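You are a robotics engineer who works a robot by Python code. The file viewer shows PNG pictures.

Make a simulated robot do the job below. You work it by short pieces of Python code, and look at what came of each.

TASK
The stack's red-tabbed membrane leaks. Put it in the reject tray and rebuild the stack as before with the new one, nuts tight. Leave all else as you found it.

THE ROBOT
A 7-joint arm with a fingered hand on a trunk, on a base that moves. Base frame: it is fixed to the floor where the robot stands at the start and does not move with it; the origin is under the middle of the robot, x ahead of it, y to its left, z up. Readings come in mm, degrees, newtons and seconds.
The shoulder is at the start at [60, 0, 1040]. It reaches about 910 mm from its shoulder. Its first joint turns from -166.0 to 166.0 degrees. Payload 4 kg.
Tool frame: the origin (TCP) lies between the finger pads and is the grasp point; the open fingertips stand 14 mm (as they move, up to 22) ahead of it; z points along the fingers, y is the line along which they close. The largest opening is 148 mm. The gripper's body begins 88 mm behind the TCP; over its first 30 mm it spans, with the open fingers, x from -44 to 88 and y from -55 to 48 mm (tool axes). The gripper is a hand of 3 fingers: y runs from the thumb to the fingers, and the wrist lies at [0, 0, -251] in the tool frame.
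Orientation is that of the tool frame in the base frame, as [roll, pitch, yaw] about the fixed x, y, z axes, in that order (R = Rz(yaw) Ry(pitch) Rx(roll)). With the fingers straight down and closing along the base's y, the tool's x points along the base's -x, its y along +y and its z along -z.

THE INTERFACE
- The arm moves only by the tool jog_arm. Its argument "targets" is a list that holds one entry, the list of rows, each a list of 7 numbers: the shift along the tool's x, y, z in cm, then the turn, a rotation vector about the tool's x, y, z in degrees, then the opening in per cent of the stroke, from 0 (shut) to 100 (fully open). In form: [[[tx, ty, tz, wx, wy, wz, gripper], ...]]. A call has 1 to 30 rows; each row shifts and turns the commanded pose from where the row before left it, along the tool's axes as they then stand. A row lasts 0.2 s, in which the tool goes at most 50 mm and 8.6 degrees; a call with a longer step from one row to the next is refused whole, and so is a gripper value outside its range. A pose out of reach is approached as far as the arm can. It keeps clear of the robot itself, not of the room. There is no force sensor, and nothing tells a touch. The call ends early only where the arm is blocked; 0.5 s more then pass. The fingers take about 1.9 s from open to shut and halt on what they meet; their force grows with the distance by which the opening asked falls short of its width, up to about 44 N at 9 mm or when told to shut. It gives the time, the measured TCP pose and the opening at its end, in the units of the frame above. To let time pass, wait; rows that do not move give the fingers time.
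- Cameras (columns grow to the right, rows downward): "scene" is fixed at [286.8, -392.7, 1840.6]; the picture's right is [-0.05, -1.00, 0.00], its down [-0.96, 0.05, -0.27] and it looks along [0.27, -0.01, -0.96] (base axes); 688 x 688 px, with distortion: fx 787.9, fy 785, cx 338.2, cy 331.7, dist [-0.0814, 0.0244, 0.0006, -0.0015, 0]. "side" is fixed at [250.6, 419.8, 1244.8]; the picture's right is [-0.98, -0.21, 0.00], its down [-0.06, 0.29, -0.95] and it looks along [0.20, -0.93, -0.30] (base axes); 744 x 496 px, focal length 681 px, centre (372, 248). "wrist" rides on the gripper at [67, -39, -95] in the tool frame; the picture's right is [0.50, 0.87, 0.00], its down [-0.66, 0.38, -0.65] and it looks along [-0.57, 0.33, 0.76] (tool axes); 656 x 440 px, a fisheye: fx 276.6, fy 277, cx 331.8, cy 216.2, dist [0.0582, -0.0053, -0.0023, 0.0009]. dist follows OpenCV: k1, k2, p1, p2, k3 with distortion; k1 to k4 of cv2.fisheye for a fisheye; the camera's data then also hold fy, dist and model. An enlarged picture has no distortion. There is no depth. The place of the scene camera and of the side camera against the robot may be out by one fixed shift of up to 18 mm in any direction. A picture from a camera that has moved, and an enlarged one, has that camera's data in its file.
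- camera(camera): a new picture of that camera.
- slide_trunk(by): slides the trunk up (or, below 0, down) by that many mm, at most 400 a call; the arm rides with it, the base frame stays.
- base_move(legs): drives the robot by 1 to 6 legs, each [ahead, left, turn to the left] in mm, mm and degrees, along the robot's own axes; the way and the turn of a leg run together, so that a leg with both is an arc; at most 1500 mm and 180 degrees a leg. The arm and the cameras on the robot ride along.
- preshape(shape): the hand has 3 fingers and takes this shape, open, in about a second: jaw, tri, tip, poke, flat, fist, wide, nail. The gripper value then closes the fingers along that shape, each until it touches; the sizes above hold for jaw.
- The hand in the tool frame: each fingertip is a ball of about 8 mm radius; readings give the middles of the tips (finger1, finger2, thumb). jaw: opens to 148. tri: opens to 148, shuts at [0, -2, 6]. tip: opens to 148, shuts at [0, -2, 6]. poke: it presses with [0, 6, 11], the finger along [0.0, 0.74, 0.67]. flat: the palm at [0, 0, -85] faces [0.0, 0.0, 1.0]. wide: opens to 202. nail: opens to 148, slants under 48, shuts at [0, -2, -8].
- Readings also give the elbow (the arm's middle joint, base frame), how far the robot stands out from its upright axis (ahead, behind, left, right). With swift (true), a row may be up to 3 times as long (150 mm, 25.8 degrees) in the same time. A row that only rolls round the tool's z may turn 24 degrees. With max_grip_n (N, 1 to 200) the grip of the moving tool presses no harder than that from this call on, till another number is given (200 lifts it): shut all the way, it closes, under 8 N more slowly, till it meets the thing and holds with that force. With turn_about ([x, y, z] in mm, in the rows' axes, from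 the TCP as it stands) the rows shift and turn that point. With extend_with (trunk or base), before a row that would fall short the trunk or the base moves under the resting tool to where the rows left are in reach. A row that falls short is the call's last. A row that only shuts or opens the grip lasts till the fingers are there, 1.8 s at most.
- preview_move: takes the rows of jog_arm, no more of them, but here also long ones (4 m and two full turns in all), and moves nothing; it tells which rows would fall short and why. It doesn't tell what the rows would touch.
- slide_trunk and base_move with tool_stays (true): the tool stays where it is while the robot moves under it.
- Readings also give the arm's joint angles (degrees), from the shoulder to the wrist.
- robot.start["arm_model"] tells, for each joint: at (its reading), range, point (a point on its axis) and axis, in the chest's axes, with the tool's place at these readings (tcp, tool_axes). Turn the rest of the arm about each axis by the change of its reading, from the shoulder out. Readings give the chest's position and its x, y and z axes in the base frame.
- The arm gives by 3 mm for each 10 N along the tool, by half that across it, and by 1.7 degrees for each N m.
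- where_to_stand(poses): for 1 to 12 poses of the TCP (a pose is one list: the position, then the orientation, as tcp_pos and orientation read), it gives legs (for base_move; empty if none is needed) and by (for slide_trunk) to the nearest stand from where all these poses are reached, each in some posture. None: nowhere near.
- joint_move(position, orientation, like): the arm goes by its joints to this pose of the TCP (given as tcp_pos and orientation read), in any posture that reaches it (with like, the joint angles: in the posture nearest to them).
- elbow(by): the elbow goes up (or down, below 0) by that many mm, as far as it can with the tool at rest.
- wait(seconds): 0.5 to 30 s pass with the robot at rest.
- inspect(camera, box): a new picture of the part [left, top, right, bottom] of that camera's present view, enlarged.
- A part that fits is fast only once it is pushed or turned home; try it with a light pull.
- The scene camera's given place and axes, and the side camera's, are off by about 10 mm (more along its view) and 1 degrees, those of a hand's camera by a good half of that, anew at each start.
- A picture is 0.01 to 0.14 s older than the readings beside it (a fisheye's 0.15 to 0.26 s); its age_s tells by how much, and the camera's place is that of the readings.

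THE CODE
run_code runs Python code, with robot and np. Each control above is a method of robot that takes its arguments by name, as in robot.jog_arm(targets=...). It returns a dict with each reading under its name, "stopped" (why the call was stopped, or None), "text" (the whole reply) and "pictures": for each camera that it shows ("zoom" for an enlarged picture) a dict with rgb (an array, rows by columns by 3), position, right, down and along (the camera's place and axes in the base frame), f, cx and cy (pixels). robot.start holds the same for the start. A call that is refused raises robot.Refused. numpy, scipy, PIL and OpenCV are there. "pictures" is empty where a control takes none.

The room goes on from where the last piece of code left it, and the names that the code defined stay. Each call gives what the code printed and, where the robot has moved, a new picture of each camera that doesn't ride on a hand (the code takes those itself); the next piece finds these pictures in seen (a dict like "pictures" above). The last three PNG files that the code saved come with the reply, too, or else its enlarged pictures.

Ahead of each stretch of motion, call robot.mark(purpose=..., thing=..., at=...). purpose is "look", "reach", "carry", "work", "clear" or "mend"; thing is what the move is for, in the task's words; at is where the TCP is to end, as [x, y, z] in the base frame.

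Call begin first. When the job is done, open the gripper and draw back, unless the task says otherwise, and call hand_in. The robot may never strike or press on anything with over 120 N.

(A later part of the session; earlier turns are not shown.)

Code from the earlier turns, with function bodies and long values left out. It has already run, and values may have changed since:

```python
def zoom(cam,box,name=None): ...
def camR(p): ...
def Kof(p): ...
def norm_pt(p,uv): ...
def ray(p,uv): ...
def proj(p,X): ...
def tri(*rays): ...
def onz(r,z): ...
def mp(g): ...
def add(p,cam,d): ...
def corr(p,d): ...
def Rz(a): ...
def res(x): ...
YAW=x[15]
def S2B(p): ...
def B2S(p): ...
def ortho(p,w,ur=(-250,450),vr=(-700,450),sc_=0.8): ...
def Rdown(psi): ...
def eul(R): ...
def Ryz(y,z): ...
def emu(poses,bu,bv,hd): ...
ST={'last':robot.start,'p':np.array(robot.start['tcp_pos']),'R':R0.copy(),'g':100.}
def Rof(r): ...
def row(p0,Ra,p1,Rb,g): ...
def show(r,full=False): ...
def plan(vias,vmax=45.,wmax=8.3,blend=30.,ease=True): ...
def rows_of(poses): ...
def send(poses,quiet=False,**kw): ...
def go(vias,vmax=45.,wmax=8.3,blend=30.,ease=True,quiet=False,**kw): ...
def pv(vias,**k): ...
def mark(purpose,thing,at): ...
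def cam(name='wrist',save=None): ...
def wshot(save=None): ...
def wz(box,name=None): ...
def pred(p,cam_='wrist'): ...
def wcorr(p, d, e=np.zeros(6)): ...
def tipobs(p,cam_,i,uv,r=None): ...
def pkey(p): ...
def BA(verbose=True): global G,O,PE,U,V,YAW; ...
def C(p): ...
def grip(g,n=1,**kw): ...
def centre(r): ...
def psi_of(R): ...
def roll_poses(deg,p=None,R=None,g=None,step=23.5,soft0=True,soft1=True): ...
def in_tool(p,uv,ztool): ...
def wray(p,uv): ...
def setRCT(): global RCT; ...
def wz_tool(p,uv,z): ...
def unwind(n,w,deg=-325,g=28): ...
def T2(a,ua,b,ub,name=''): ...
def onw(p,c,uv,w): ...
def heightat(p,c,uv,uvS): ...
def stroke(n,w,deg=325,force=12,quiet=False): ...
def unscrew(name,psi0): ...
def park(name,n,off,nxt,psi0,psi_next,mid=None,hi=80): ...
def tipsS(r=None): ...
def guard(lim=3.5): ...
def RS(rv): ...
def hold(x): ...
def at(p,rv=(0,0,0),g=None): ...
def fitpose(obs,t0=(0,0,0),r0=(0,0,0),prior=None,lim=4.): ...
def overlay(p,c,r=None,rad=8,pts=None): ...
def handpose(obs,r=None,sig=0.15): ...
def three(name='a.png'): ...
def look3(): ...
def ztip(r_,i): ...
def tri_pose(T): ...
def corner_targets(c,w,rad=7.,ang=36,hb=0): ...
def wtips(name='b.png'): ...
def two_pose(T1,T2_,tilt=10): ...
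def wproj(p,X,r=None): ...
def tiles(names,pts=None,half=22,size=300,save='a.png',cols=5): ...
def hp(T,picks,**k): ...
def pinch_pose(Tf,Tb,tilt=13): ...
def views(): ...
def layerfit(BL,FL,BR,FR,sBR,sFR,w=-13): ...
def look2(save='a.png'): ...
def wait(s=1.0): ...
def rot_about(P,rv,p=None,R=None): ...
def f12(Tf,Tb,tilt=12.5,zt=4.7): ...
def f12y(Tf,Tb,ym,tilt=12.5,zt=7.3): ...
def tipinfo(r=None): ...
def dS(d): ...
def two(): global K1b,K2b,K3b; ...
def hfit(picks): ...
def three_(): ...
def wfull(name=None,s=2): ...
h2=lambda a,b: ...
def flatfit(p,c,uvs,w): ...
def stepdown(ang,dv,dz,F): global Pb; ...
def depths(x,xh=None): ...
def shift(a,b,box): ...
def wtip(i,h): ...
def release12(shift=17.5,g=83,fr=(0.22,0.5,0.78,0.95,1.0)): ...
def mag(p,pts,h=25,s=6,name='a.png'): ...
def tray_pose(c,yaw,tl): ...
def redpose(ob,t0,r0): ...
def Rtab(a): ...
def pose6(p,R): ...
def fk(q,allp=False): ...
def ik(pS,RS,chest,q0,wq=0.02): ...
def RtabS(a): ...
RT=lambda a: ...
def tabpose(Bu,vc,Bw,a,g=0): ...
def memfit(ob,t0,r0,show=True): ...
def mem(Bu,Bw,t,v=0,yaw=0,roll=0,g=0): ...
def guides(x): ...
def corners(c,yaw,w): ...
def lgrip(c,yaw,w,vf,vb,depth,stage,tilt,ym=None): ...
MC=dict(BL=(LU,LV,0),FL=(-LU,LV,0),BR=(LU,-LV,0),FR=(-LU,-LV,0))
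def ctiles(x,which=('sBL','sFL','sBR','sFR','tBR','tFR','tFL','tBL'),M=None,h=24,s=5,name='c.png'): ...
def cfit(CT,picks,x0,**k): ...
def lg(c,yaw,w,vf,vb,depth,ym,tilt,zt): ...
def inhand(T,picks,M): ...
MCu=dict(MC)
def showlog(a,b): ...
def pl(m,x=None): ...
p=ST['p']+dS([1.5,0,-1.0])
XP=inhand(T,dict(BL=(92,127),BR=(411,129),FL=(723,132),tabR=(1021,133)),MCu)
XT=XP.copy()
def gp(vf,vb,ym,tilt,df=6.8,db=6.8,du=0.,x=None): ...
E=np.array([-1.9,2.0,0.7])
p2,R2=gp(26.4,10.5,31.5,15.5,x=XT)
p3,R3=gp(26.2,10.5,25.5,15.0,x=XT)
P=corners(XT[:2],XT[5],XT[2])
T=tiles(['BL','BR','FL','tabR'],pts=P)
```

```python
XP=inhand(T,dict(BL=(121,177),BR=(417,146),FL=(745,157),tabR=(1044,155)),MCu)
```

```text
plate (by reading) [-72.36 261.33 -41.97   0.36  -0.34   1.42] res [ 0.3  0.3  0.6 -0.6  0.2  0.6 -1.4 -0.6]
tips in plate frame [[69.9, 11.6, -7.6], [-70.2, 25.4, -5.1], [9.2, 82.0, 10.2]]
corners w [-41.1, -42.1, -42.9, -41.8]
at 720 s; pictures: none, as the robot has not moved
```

```python
mid=(tipsS()[0]+tipsS()[1])/2-(B2S(ST['last']['tcp_pos'])-B2S(ST['p']))
ax=(Rz(YAW).T@ST['R'])[:,0]
pa,Ra=rot_about(mid,-1.7*ax)
Rs=Rz(YAW).T@Ra; print('tilt',np.degrees(np.arcsin(-Rs[2,1])))
mark('carry','copper collector',S2B([6,38,34]))
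go([(pa+[0,0,1.5],Ra,20),(pa+[0,0,13],Ra,20)],vmax=3.5,wmax=1,blend=1); tipinfo()
XT=XP.copy(); XT[2]+=11
P=corners(XT[:2],XT[5],XT[2]); P['tabR']=pl(MCu['tabR'],XT)
T=tiles(['BL','BR','FL','tabR'],pts=P)
wfull('w.png')
```

```text
tilt 13.299928776787278
t 721.9 tcp [582.0, 65.1, 917.0] S [-68.2  301.42 -24.2 ] ori [-166.4, -0.1, -22.6] w 123.8 stopped None
   tips [[68.5, 23.6, 8.7], [-71.8, 27.0, 6.4], [-0.2, -41.5, 7.3]] q [-32.8, 20.6, 3.6, 109.8, 13.3, 41.2, 122.2]
   err S [-1.41  2.19  0.04] ang [ 0.31  0.06 -0.11]
tool [[68.5, 23.6, 8.7], [-71.8, 27.0, 6.4], [-0.2, -41.5, 7.3]] lat 13.8 12.5 rad 71.1 75.7
BL [155. 159.]
BR [436. 147.]
FL [758. 149.]
tabR [1048.  147.]
at 722 s; pictures: scene, side, a.png, w.png
```

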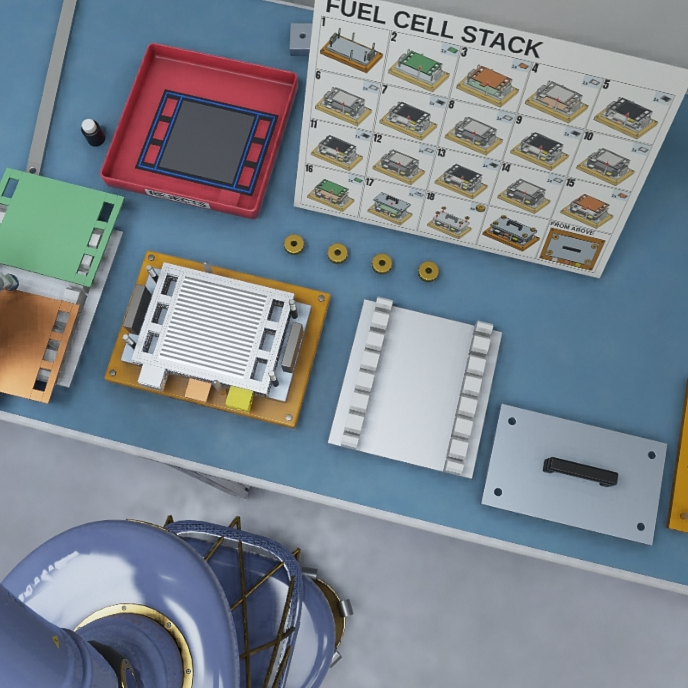

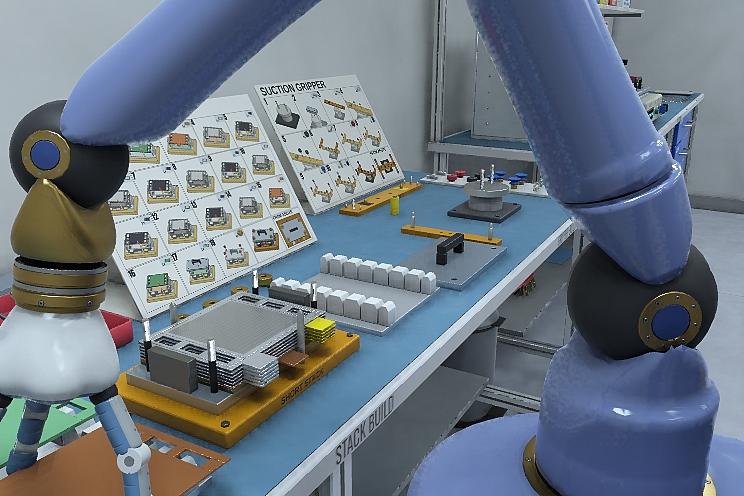

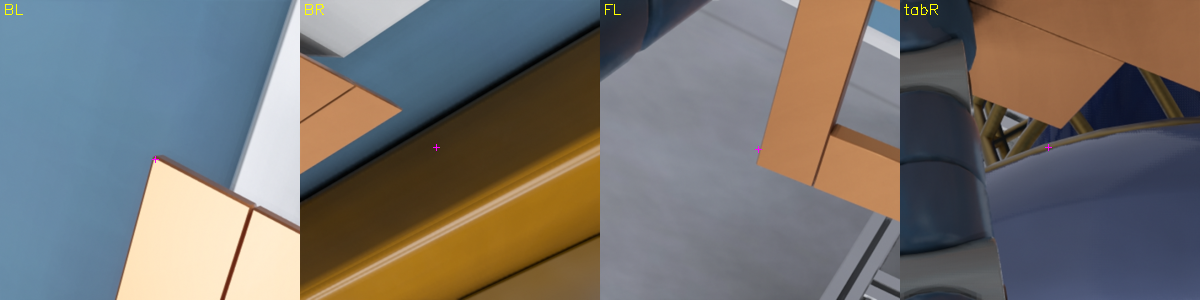

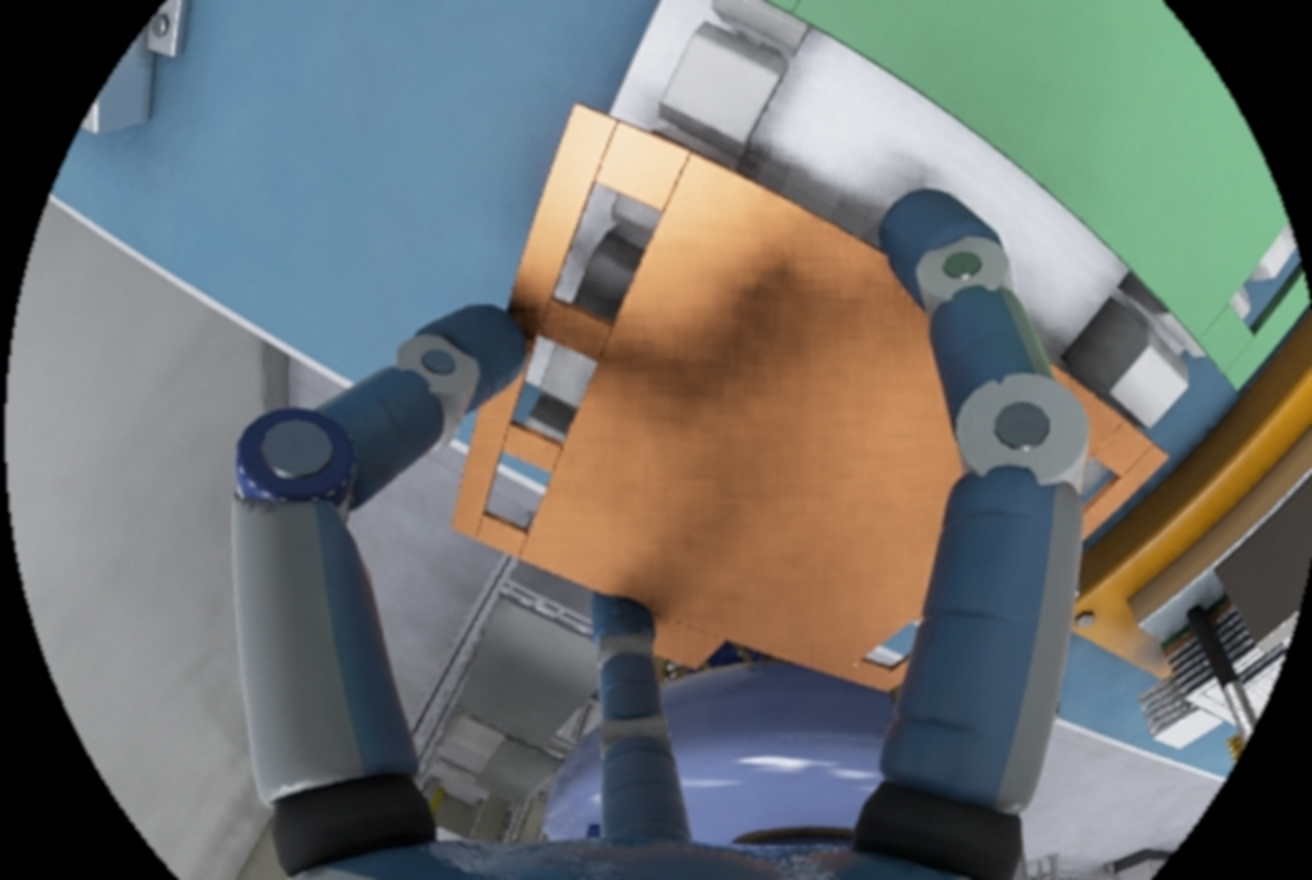

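```python
XP=inhand(T,dict(BL=(154,158),BR=(402,110),FL=(756,163),tabR=(1063,127)),MCu)
```

```text
plate (by reading) [-71.48 260.18 -33.59   4.24  -0.53   1.52] res [ 0.1 -0.2  0.4 -0.5  1.5  1.1 -2.3 -0.3]
tips in plate frame [[69.8, 11.7, -6.1], [-69.9, 25.0, -4.5], [9.4, 83.6, 5.8]]
corners w [-26.7, -39.2, -40.5, -28.0]
at 722 s; pictures: none, as the robot has not moved
```

```python
xc=XP.copy(); xc[:3]-=B2S(ST['last']['tcp_pos'])-B2S(ST['p']); hold(xc)
tgt=at((3,-2,21.5),(0,0,0.1),20)
mark('carry','copper collector',tgt[0])
vias=[at(xc[:3]+[0,0,22],(2.8,-0.4,1.5),20),at((-45,215,34),(0.3,0,1.2),20),at((0,110,35),(0,0,0.6),20),at((3,8,34),(0,0,0.1),20),tgt]
ps=plan(vias,vmax=22,wmax=0.8,blend=30); print(len(ps))
send(ps); tipinfo()
D1=zoom('side',[120,240,345,390],'d.png'); S1=zoom('scene',[130,230,330,430],'s.png')
XT=np.r_[0,0,20.7,0,0,0.1]; CT=ctiles(XT)
```

```text
18
t 726.2 tcp [576.7, -205.6, 969.4] S [ 6.52 41.19 28.2 ] ori [-171.0, -0.2, -24.1] w 123.8 stopped None
   tips [[68.5, 23.6, 8.7], [-71.8, 27.0, 6.4], [-0.2, -41.5, 7.3]] q [-8.5, 15.1, -8.8, 106.5, 13.3, 57.9, 90.0]
   err S [-0.85  1.45  0.42] ang [-0.03 -0.09 -0.21]
tool [[68.5, 23.6, 8.7], [-71.8, 27.0, 6.4], [-0.2, -41.5, 7.3]] lat 13.8 12.5 rad 71.1 75.7
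{'sBL': (122, 122), 'sFL': (367, 122), 'sBR': (612, 122), 'sFR': (857, 122), 'tBR': (122, 367), 'tFR': (367, 367), 'tFL': (612, 367), 'tBL': (857, 367)}
at 726 s; pictures: scene, side, d.png, s.png, c.png
```

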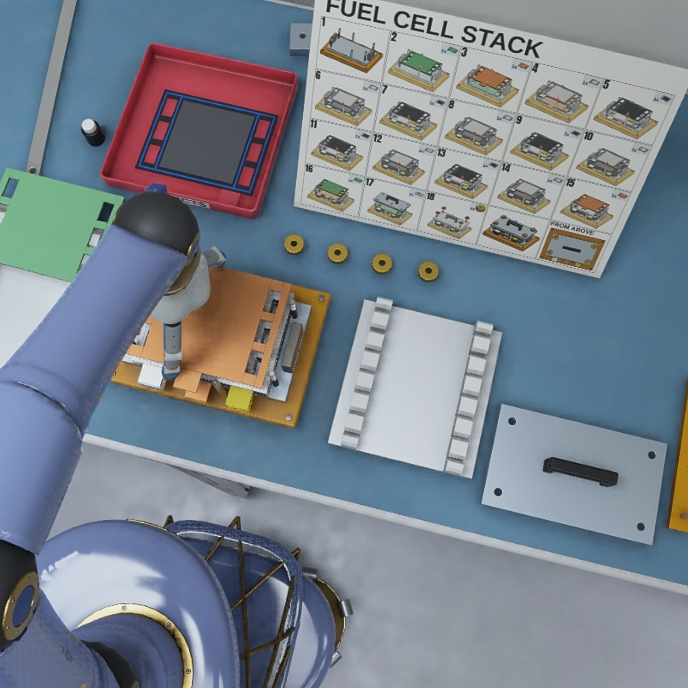

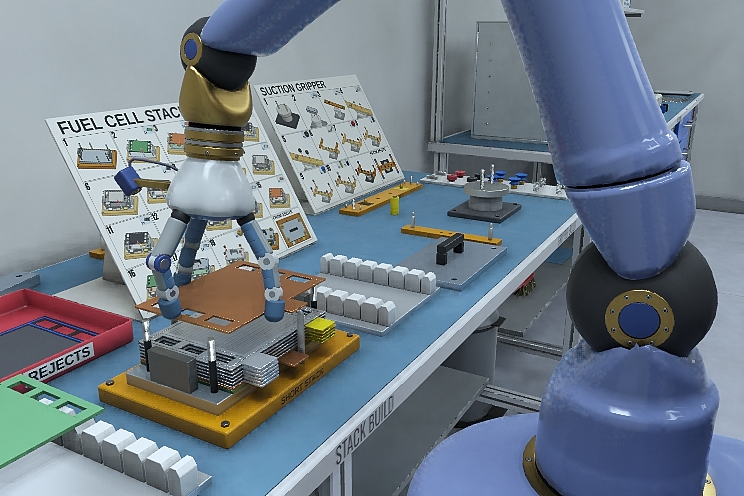

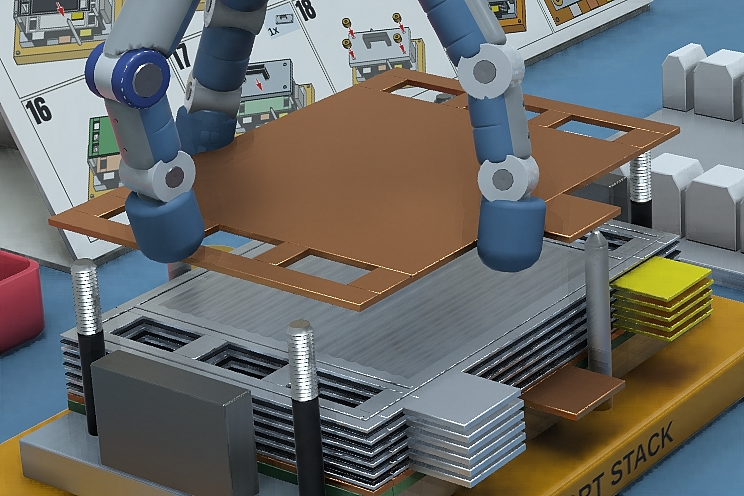

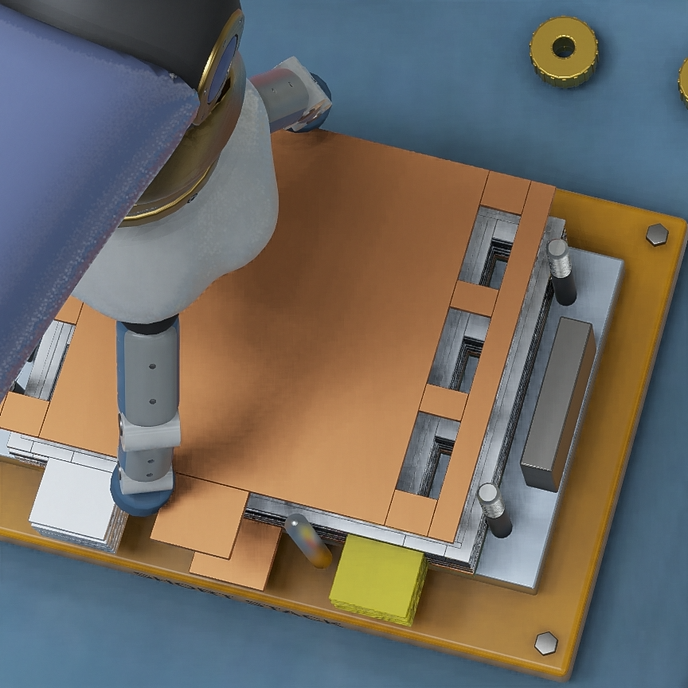

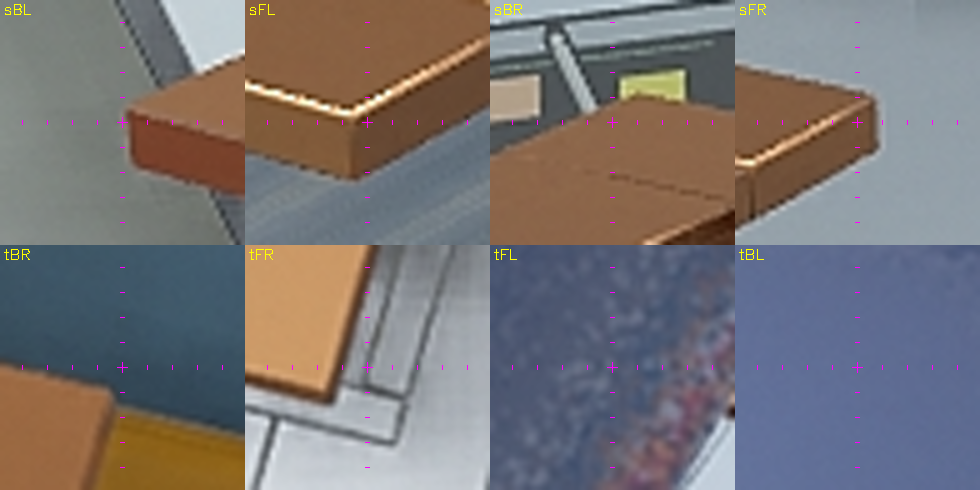

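```python
x=cfit(CT,dict(sBL=(126,110),sFL=(352,114),sBR=(640,95),sFR=(876,96),tBR=(110,391),tFR=(329,397)),XT); guides(x); depths(x)
```

```text
pose [-0.99  0.45 21.79 -0.29  0.08 -0.32] rms px 0.4169994849700225
BL gap 0.6 w 21.3 | BR gap 1.0 w 22.2 | FL gap 0.1 w 21.4 | FR gap 1.5 w 22.3 | pinB gap 1.74 w 21.6 | pinF gap -0.24 w 22.0 | 
tips in plate frame [[72.8, 11.1, -5.5], [-67.0, 23.6, -4.4], [12.0, 82.6, 6.1]]
corners w [21.3, 22.1, 22.3, 21.5]
at 726 s; pictures: none, as the robot has not moved
```

```python
hold(x)
mark('carry','copper collector',at((0,0,-17.3),(0,0,0.1))[0])
go([at((0,0,18),(0,0,0.1),20),at((0,0,7.5),(0,0,0.1),20)],vmax=4,wmax=0.4,blend=2); tipinfo()
XT=np.r_[0,0,7.5,0,0,0.1]; CT=ctiles(XT,which=('sBL','sFL','sBR','sFR','tBR','tFR','tFL'))
D1=zoom('side',[120,240,345,390],'d.png')
```

```text
t 727.6 tcp [575.7, -205.3, 956.4] S [ 5.48 41.18 15.2 ] ori [-170.6, -0.3, -23.6] w 123.8 stopped None
   tips [[68.5, 23.6, 8.7], [-71.8, 27.0, 6.4], [-0.2, -41.5, 7.3]] q [-8.0, 16.4, -8.6, 107.6, 14.2, 55.8, 88.3]
   err S [-2.59  1.87  1.5 ] ang [ 0.06 -0.15 -0.12]
tool [[68.5, 23.6, 8.7], [-71.8, 27.0, 6.4], [-0.2, -41.5, 7.3]] lat 13.8 12.5 rad 71.1 75.7
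{'sBL': (122, 122), 'sFL': (367, 122), 'sBR': (612, 122), 'sFR': (857, 122), 'tBR': (122, 367), 'tFR': (367, 367), 'tFL': (612, 367)}
at 728 s; pictures: scene, side, c.png, d.png
```

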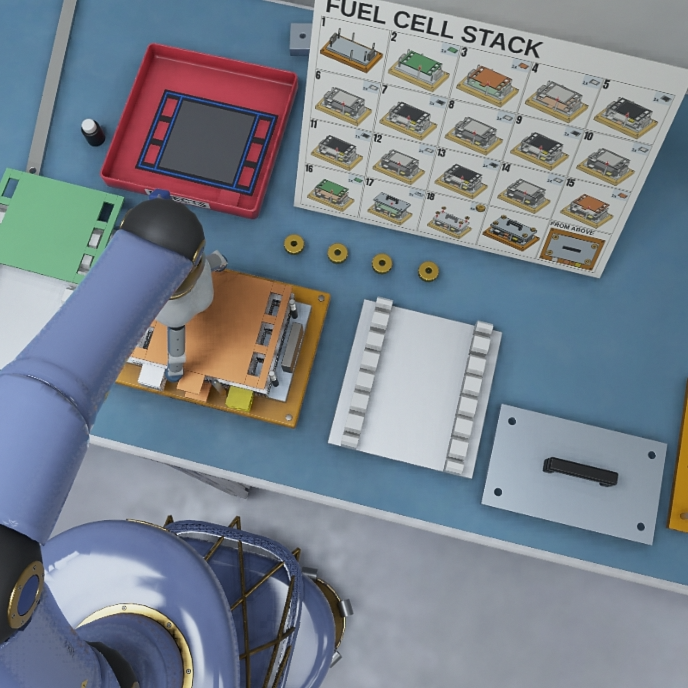

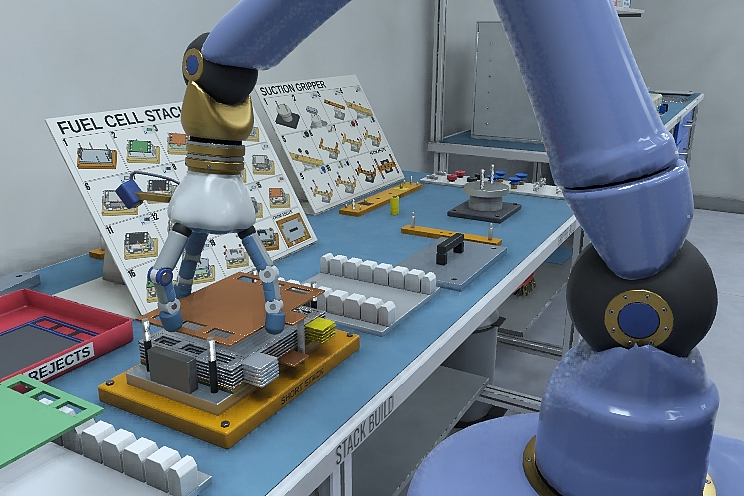

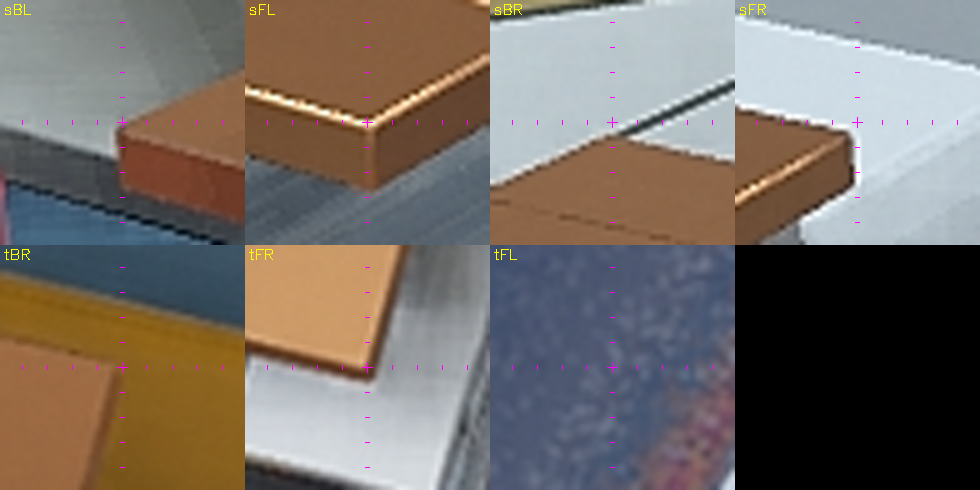

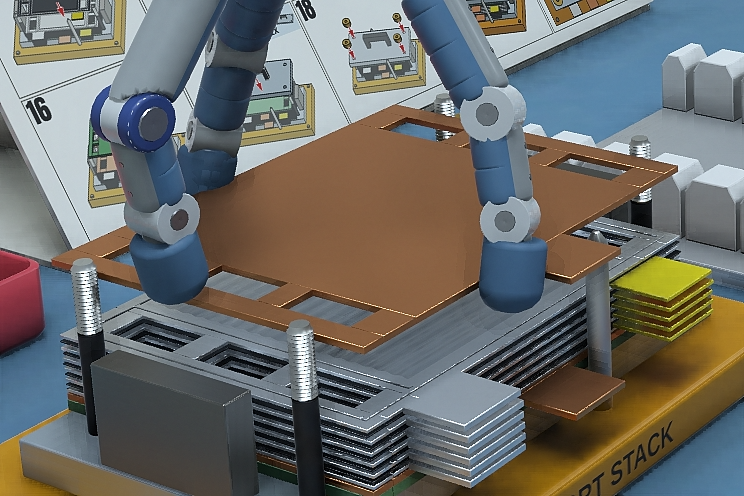

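```python
x=cfit(CT,dict(sBL=(116,130),sFL=(370,125),sBR=(613,136),sFR=(853,132),tBR=(115,367),tFR=(368,371)),XT); guides(x); depths(x)
assert abs(x[0])<1 and abs(x[1])<1
hold(x)
go([at((0,0,-6.0),(0,0,0.1),20)],vmax=4,wmax=0.4,blend=2); tipinfo()
XT=np.r_[0,0,-6,0,0,0.1]; CT=ctiles(XT,which=('sBL','sFL','sBR','sFR','tBR','tFR','tFL'))
D1=zoom('side',[120,240,345,390],'d.png')
```

```text
pose [-0.07  0.22  7.2   0.13  0.03  0.16] rms px 0.32429448528751775
BL gap 0.45 w 7.4 | BR gap 1.15 w 7.0 | FL gap 0.71 w 7.4 | FR gap 0.89 w 7.0 | pinB gap 1.04 w 7.2 | pinF gap 0.91 w 7.2 | 
tips in plate frame [[71.3, 11.3, -4.1], [-68.6, 23.8, -3.2], [10.3, 82.8, 7.4]]
corners w [7.4, 7.0, 7.0, 7.4]
t 728.8 tcp [576.5, -206.7, 943.3] S [ 6.66 40.08  2.1 ] ori [-170.6, -0.3, -23.6] w 123.8 stopped None
   tips [[68.5, 23.6, 8.7], [-71.8, 27.0, 6.4], [-0.2, -41.5, 7.3]] q [-7.8, 17.3, -8.4, 108.6, 14.7, 53.8, 87.6]
   err S [-1.52  0.98  1.68] ang [ 0.2  -0.12 -0.06]
tool [[68.5, 23.6, 8.7], [-71.8, 27.0, 6.4], [-0.2, -41.5, 7.3]] lat 13.8 12.5 rad 71.1 75.7
{'sBL': (122, 122), 'sFL': (367, 122), 'sBR': (612, 122), 'sFR': (857, 122), 'tBR': (122, 367), 'tFR': (367, 367), 'tFL': (612, 367)}
at 729 s; pictures: scene, side, c.png, d.png
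```

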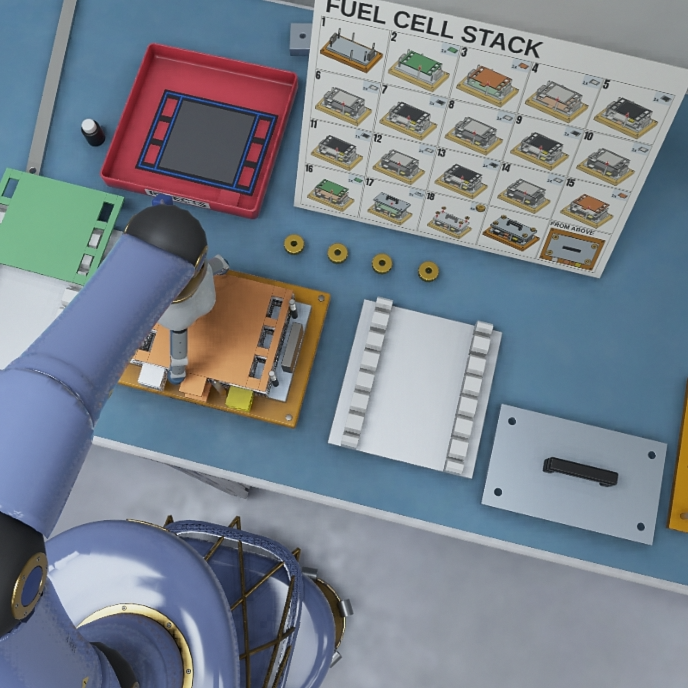

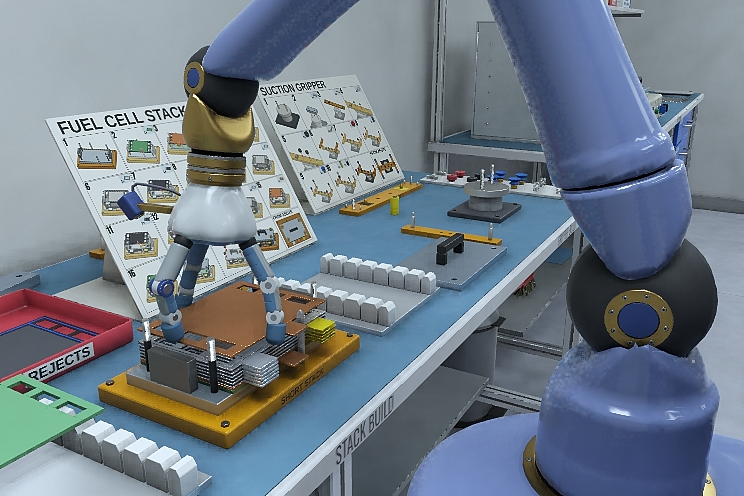

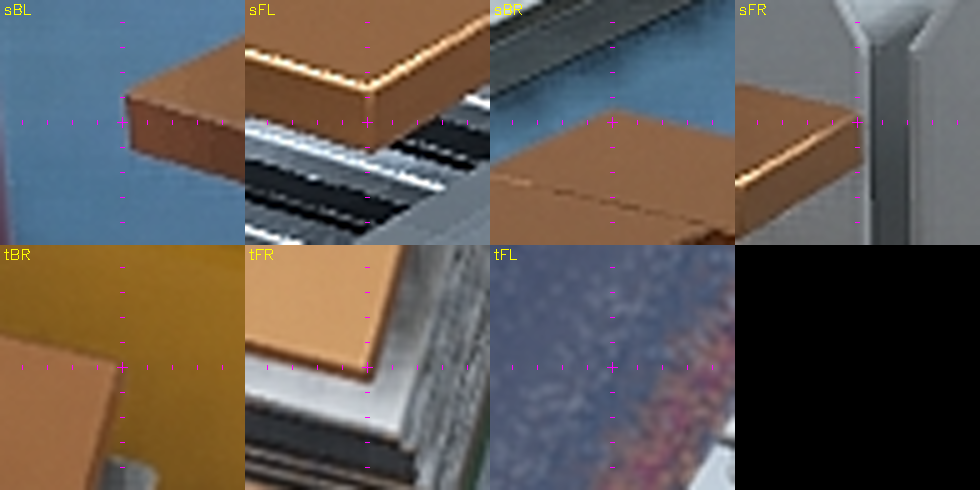

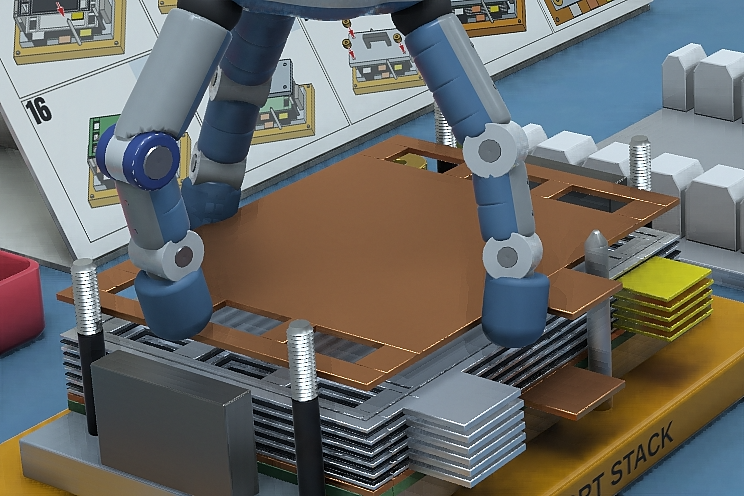

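```python
x=cfit(CT,dict(sBL=(125,94),sFL=(370,88),sBR=(617,110),sFR=(860,114),tBR=(120,364),tFR=(369,371)),XT); guides(x); depths(x)
assert abs(x[0])<1 and abs(x[1])<1
hold(x)
go([at((0,0,-8.0),(0.1,0,0.1),20),at((0,0,-17.6),(0.1,0,0.1),20)],vmax=3.5,wmax=0.4,blend=1); tipinfo()
XT=np.r_[0,0,-17.3,0,0,0.1]; CT=ctiles(XT,which=('sBL','sFL','sBR','sFR','tBR','tFR','tFL'))
D1=zoom('side',[120,240,345,390],'d.png')
```

```text
pose [-0.13 -0.11 -5.21  0.23 -0.    0.14] rms px 0.3381446848797793
BL gap 0.8 w -4.9 | BR gap 0.8 w -5.5 | FL gap 1.01 w -4.9 | FR gap 0.59 w -5.6 | pinB gap 1.1 w -5.1 | pinF gap 0.83 w -5.3 | 
tips in plate frame [[72.5, 10.6, -4.8], [-67.3, 23.0, -3.9], [11.5, 82.1, 6.5]]
corners w [-4.9, -5.5, -5.6, -4.9]
t 730.2 tcp [578.1, -205.6, 931.6] S [ 7.86 41.6  -9.6 ] ori [-170.9, -0.4, -23.6] w 123.7 stopped None
   tips [[67.1, 22.7, 7.8], [-71.8, 27.0, 6.4], [-0.2, -41.5, 7.3]] q [-8.0, 18.4, -8.3, 109.4, 14.8, 51.9, 87.5]
   err S [-0.48  2.39  2.47] ang [ 0.02 -0.18 -0.02]
tool [[67.1, 22.7, 7.8], [-71.8, 27.0, 6.4], [-0.2, -41.5, 7.3]] lat 13.9 12.5 rad 69.5 75.7
{'sBL': (122, 122), 'sFL': (367, 122), 'sBR': (612, 122), 'sFR': (857, 122), 'tBR': (122, 367), 'tFR': (367, 367), 'tFL': (612, 367)}
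at 730 s; pictures: scene, side, c.png, d.png
```

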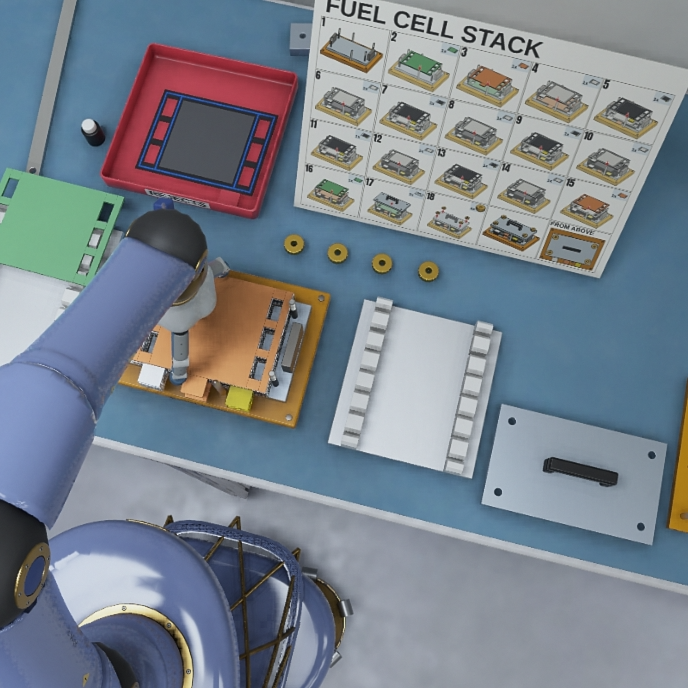

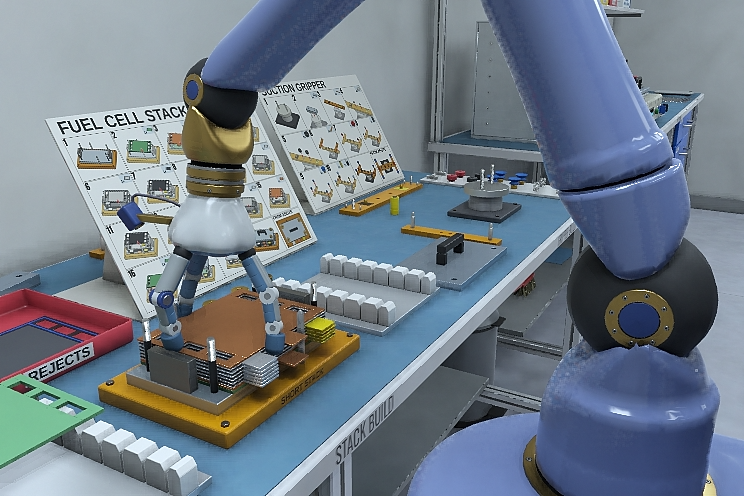

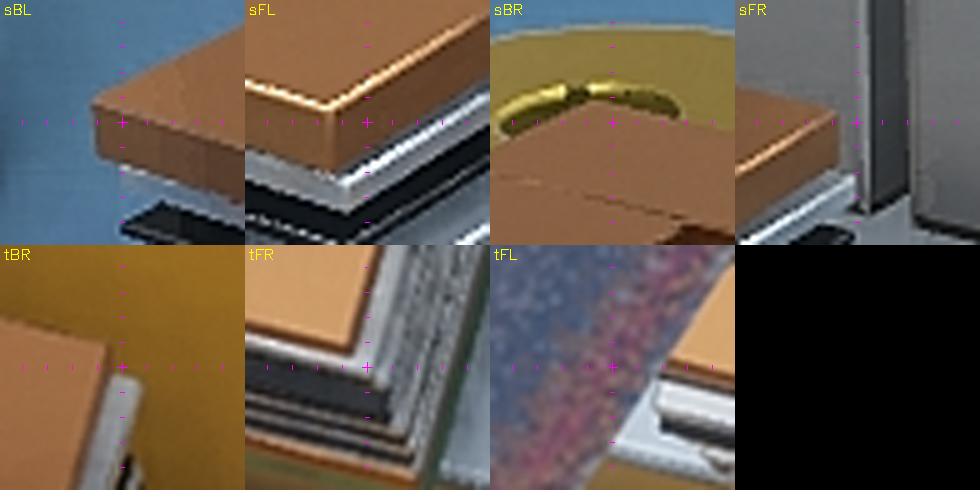

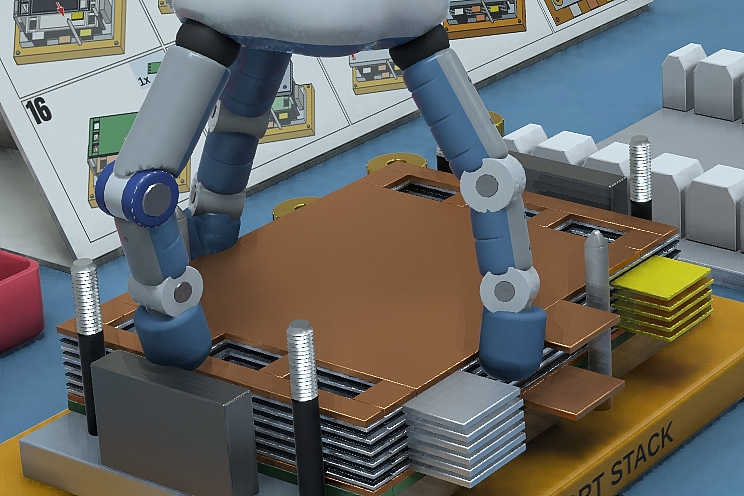

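```python
x=cfit(CT,dict(sBL=(92,104),sFL=(330,108),sBR=(598,100),sFR=(836,112),tBR=(107,346),tFR=(349,347),tFL=(661,357)),XT); guides(x); depths(x)
```

```text
pose [  0.97   0.03 -16.96  -0.15  -0.21   0.03] rms px 3.015245469826203
BL gap 0.74 w -17.0 | BR gap 0.86 w -16.6 | FL gap 0.79 w -17.3 | FR gap 0.81 w -16.9 | pinB gap -0.05 w -16.8 | pinF gap 1.88 w -17.1 | 
tips in plate frame [[71.3, 12.9, -3.7], [-67.3, 24.2, -3.4], [11.5, 83.4, 6.9]]
corners w [-16.9, -16.5, -17.0, -17.4]
at 730 s; pictures: none, as the robot has not moved
```

```python
def letgo(dt=7.0,shift=18.0,sink=0.6):
    mid=(tipsS()[0]+tipsS()[1])/2-(B2S(ST['last']['tcp_pos'])-B2S(ST['p']))
    ax=(Rz(YAW).T@ST['R'])[:,0]; ps=[]
    for f in (0.3,0.7,1.0):
        pa,Ra=rot_about(mid,f*dt*ax); ps.append((pa-np.array([0,0,sink*f]),Ra,20))
    pa,Ra,_=ps[-1]; nrm=-Ra[:,1].copy(); nrm[2]=0; nrm/=np.linalg.norm(nrm)
    ps+=[(pa+nrm*shift*f+np.array([0,0,2.5*f]),Ra,82) for f in (0.25,0.55,0.82,0.97,1.0)]
    return ps
ps=letgo()
XG=np.array([88.8,256.9,-40.9,0,0,-1.28]); E=np.array([-1.9,2.0,0.7])
p1,R1=gp(28,8.5,42,15.5,x=XG); print(B2S(p1),B2S(ps[-1][0]))
mark('clear','copper collector',ps[-1][0]+[0,0,48])
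send(ps+[ps[-1]]); tipinfo(); print(tipsS())
p0=ST['p'].copy()
mark('reach','green insulator',p1)
go([(p0+[0,0,52],ST['R'],82),(S2B([70,240,42]),R1,82),(p1+[0,0,32],R1,82),(p1+[0,0,15],R1,82)],vmax=40,wmax=5,blend=25)
P=corners(XG[:2],XG[5],XG[2])
T=tiles(['BL','BR','FL','FR'],pts=P)
wfull('w.png'); D1=zoom('side',[120,240,345,390],'d.png')
```

```text
[ 97.24 311.18 -30.14] [10.15 55.6  -7.4 ]
t 732.5 tcp [584.5, -190.6, 934.0] S [ 9.56 57.82 -7.2 ] ori [-163.9, -0.6, -23.9] w 167.4 stopped None
   tips [[78.5, 45.7, 1.3], [-79.9, 47.6, -1.6], [-0.1, -90.6, 0.8]] q [-4.2, 18.3, -6.1, 110.3, 23.0, 51.7, 80.8]
   err S [-0.6   2.22  0.19] ang [-0.   -0.38 -0.32]
tool [[78.5, 45.7, 1.3], [-79.9, 47.6, -1.6], [-0.1, -90.6, 0.8]] lat -0.3 -1.3 rad 90.8 93.0
[[ 82.53   5.32 -20.3 ]
 [-75.1   21.35 -19.7 ]
 [ 19.47 144.52  17.15]]
t 735.2 tcp [741.6, 28.5, 927.2] S [ 95.1  313.49 -14.  ] ori [-164.4, -0.3, -26.3] w 167.3 stopped None
   tips [[78.5, 45.7, 1.3], [-77.8, 45.5, -0.8], [-0.1, -90.7, 1.2]] q [-27.8, 41.6, -2.2, 72.6, 16.7, 57.6, 117.5]
   err S [-2.14  2.31  1.14] ang [ 0.05 -0.31 -0.  ]
BL [151. 156.]
BR [438. 148.]
FL [755. 148.]
FR [1042.  144.]
at 735 s; pictures: scene, side, a.png, w.png, d.png
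```

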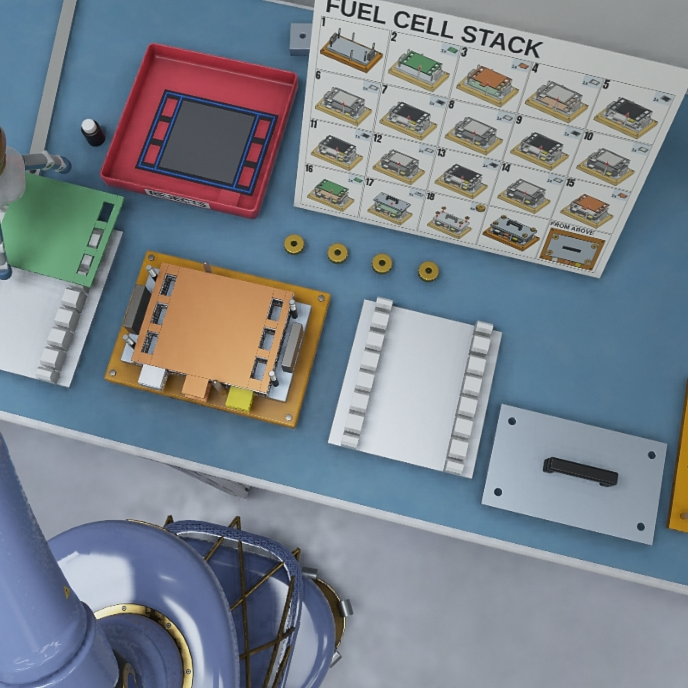

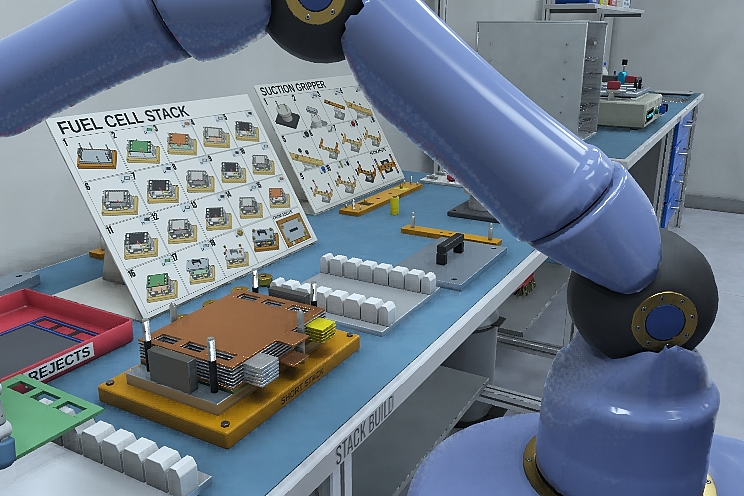

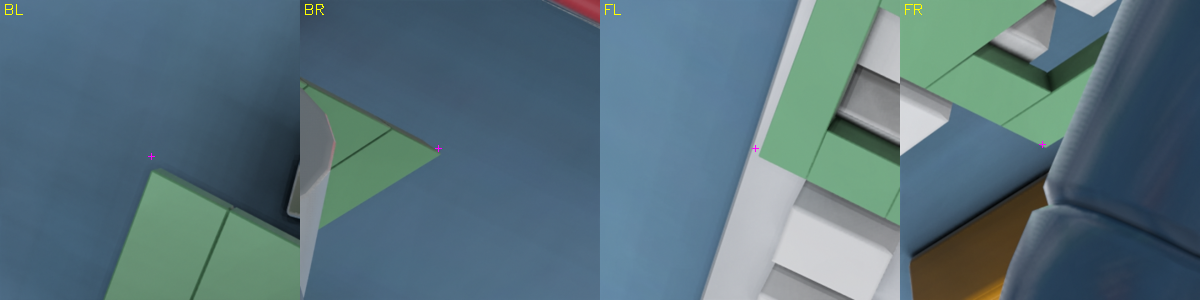

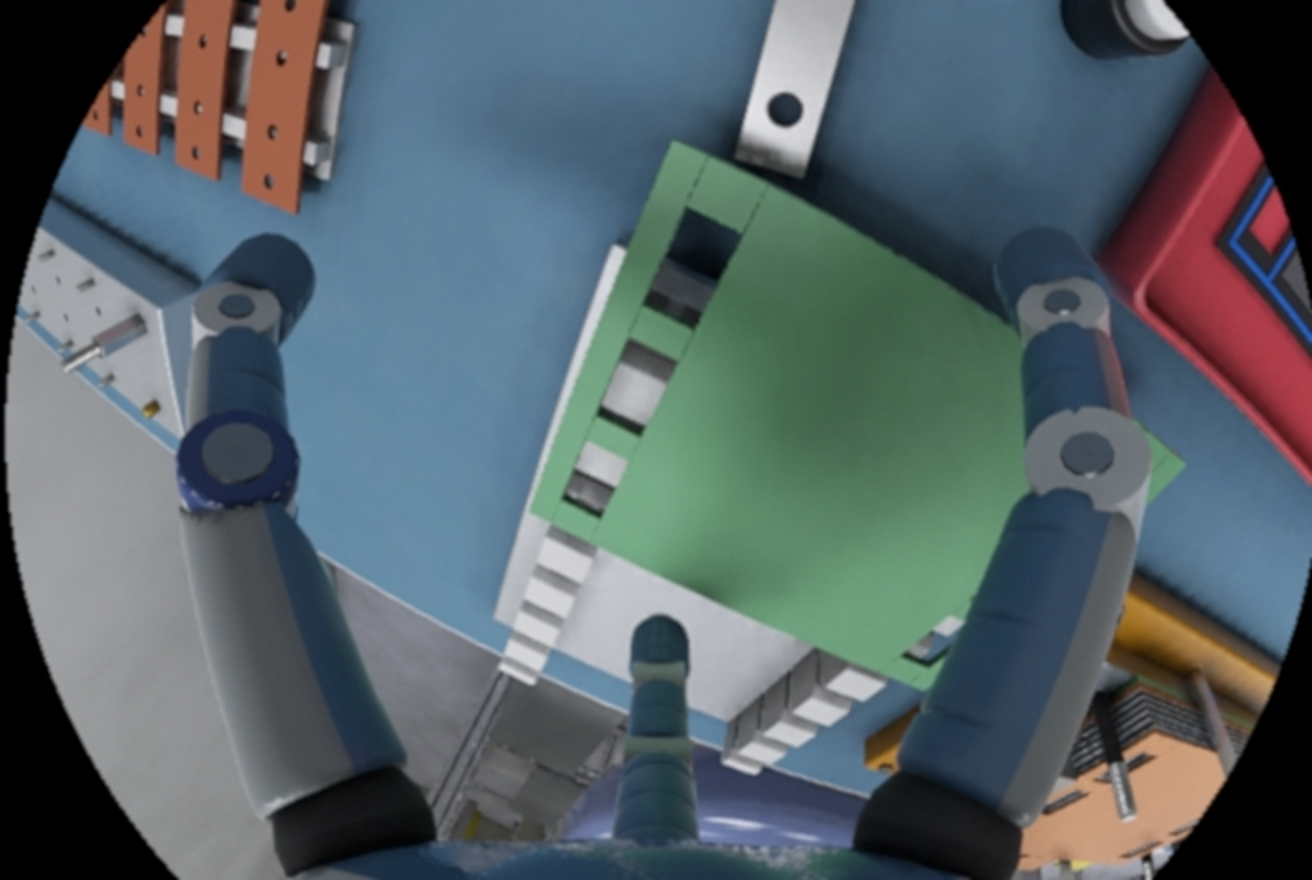

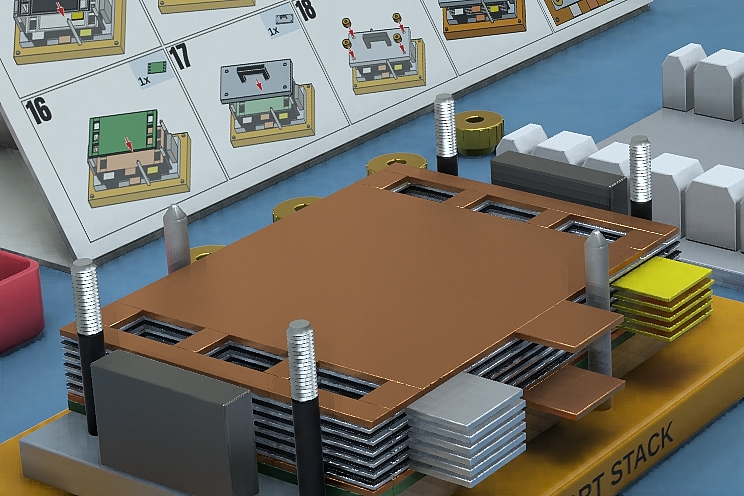

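```python
XP=inhand(T,dict(BL=(152,170),BR=(441,154),FL=(758,156),FR=(1048,145)),MC)
XT=np.r_[0,0,-17.3,0,0,0.1]; CT=ctiles(XT)
```

```text
plate (by reading) [ 88.08 255.86 -40.53   0.29  -0.35  -1.09] res [ 0.  -0.   0.5 -0.7  0.8  0.5 -1.4  0.3]
tips in plate frame [[77.7, 3.6, 12.9], [-77.1, 25.1, 15.0], [18.3, 144.9, 48.9]]
corners w [-39.7, -40.6, -41.4, -40.5]
{'sBL': (122, 122), 'sFL': (367, 122), 'sBR': (612, 122), 'sFR': (857, 122), 'tBR': (122, 367), 'tFR': (367, 367), 'tFL': (612, 367), 'tBL': (857, 367)}
at 735 s; pictures: c.png
```

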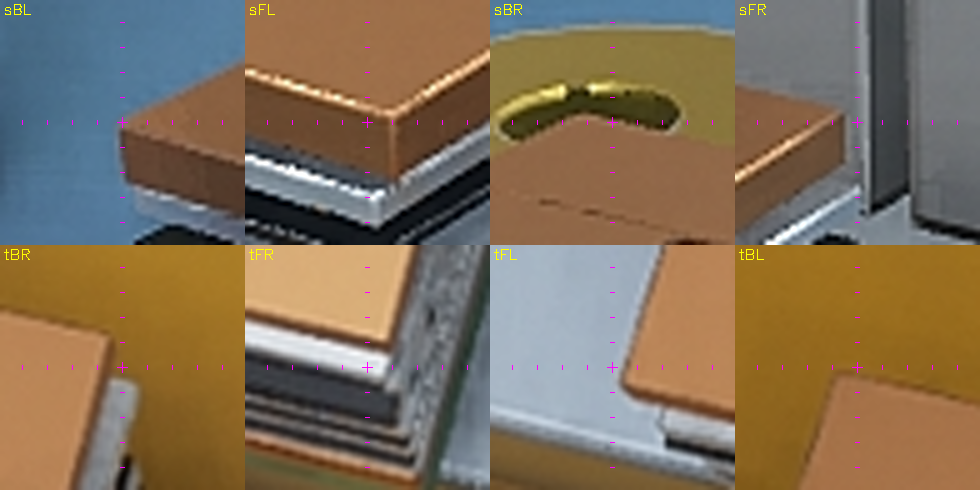

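```python
x=cfit(CT,dict(sBL=(120,127),sFL=(391,114),sBR=(592,113),sFR=(843,113),tBR=(110,339),tFR=(388,343),tFL=(623,381),tBL=(835,374)),XT); guides(x)
XP[3:5]=0; XP[2]=-40.7; E=np.array([-2.1,2.0,0.9])
p1,R1=gp(28,8.0,42,15.0,df=7.3,db=6.8)
send(plan([(p1,R1,82)],5,1)+[(p1,R1,20)],max_grip_n=10)
depths(XP); tipinfo()
XT=XP.copy(); XT[1]+=5
P=corners(XT[:2],XT[5],XT[2])
T=tiles(['BL','BR','FL','FR'],pts=P)
wfull('w.png')
```

```text
pose [  0.22  -0.01 -17.13  -0.01  -0.05   0.62] rms px 0.5801744621247468
BL gap 0.32 w -17.1 | BR gap 1.27 w -17.1 | FL gap 1.29 w -17.2 | FR gap 0.3 w -17.2 | pinB gap 0.97 w -17.1 | pinF gap 1.4 w -17.2 | 
t 741.4 tcp [741.0, 26.3, 910.9] S [ 95.17 311.21 -30.3 ] ori [-164.9, -0.3, -26.2] w 134.1 stopped None
   tips [[70.7, 36.2, 6.3], [-73.2, 38.4, 3.4], [0.1, -56.6, 7.5]] q [-28.0, 42.6, -2.4, 73.6, 16.5, 55.8, 117.2]
   err S [-1.45  1.15  0.43] ang [ 0.08 -0.11  0.11]
tips in plate frame [[71.5, 12.7, -4.7], [-71.4, 29.8, -3.3], [13.9, 111.5, 17.9]]
corners w [-40.7, -40.7, -40.7, -40.7]
tool [[70.7, 36.2, 6.3], [-73.2, 38.4, 3.4], [0.1, -56.6, 7.5]] lat 4.0 3.3 rad 79.3 82.6
BL [157. 161.]
BR [438. 145.]
FL [755. 149.]
FR [1045.  142.]
at 743 s; pictures: scene, side, a.png, w.png
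```

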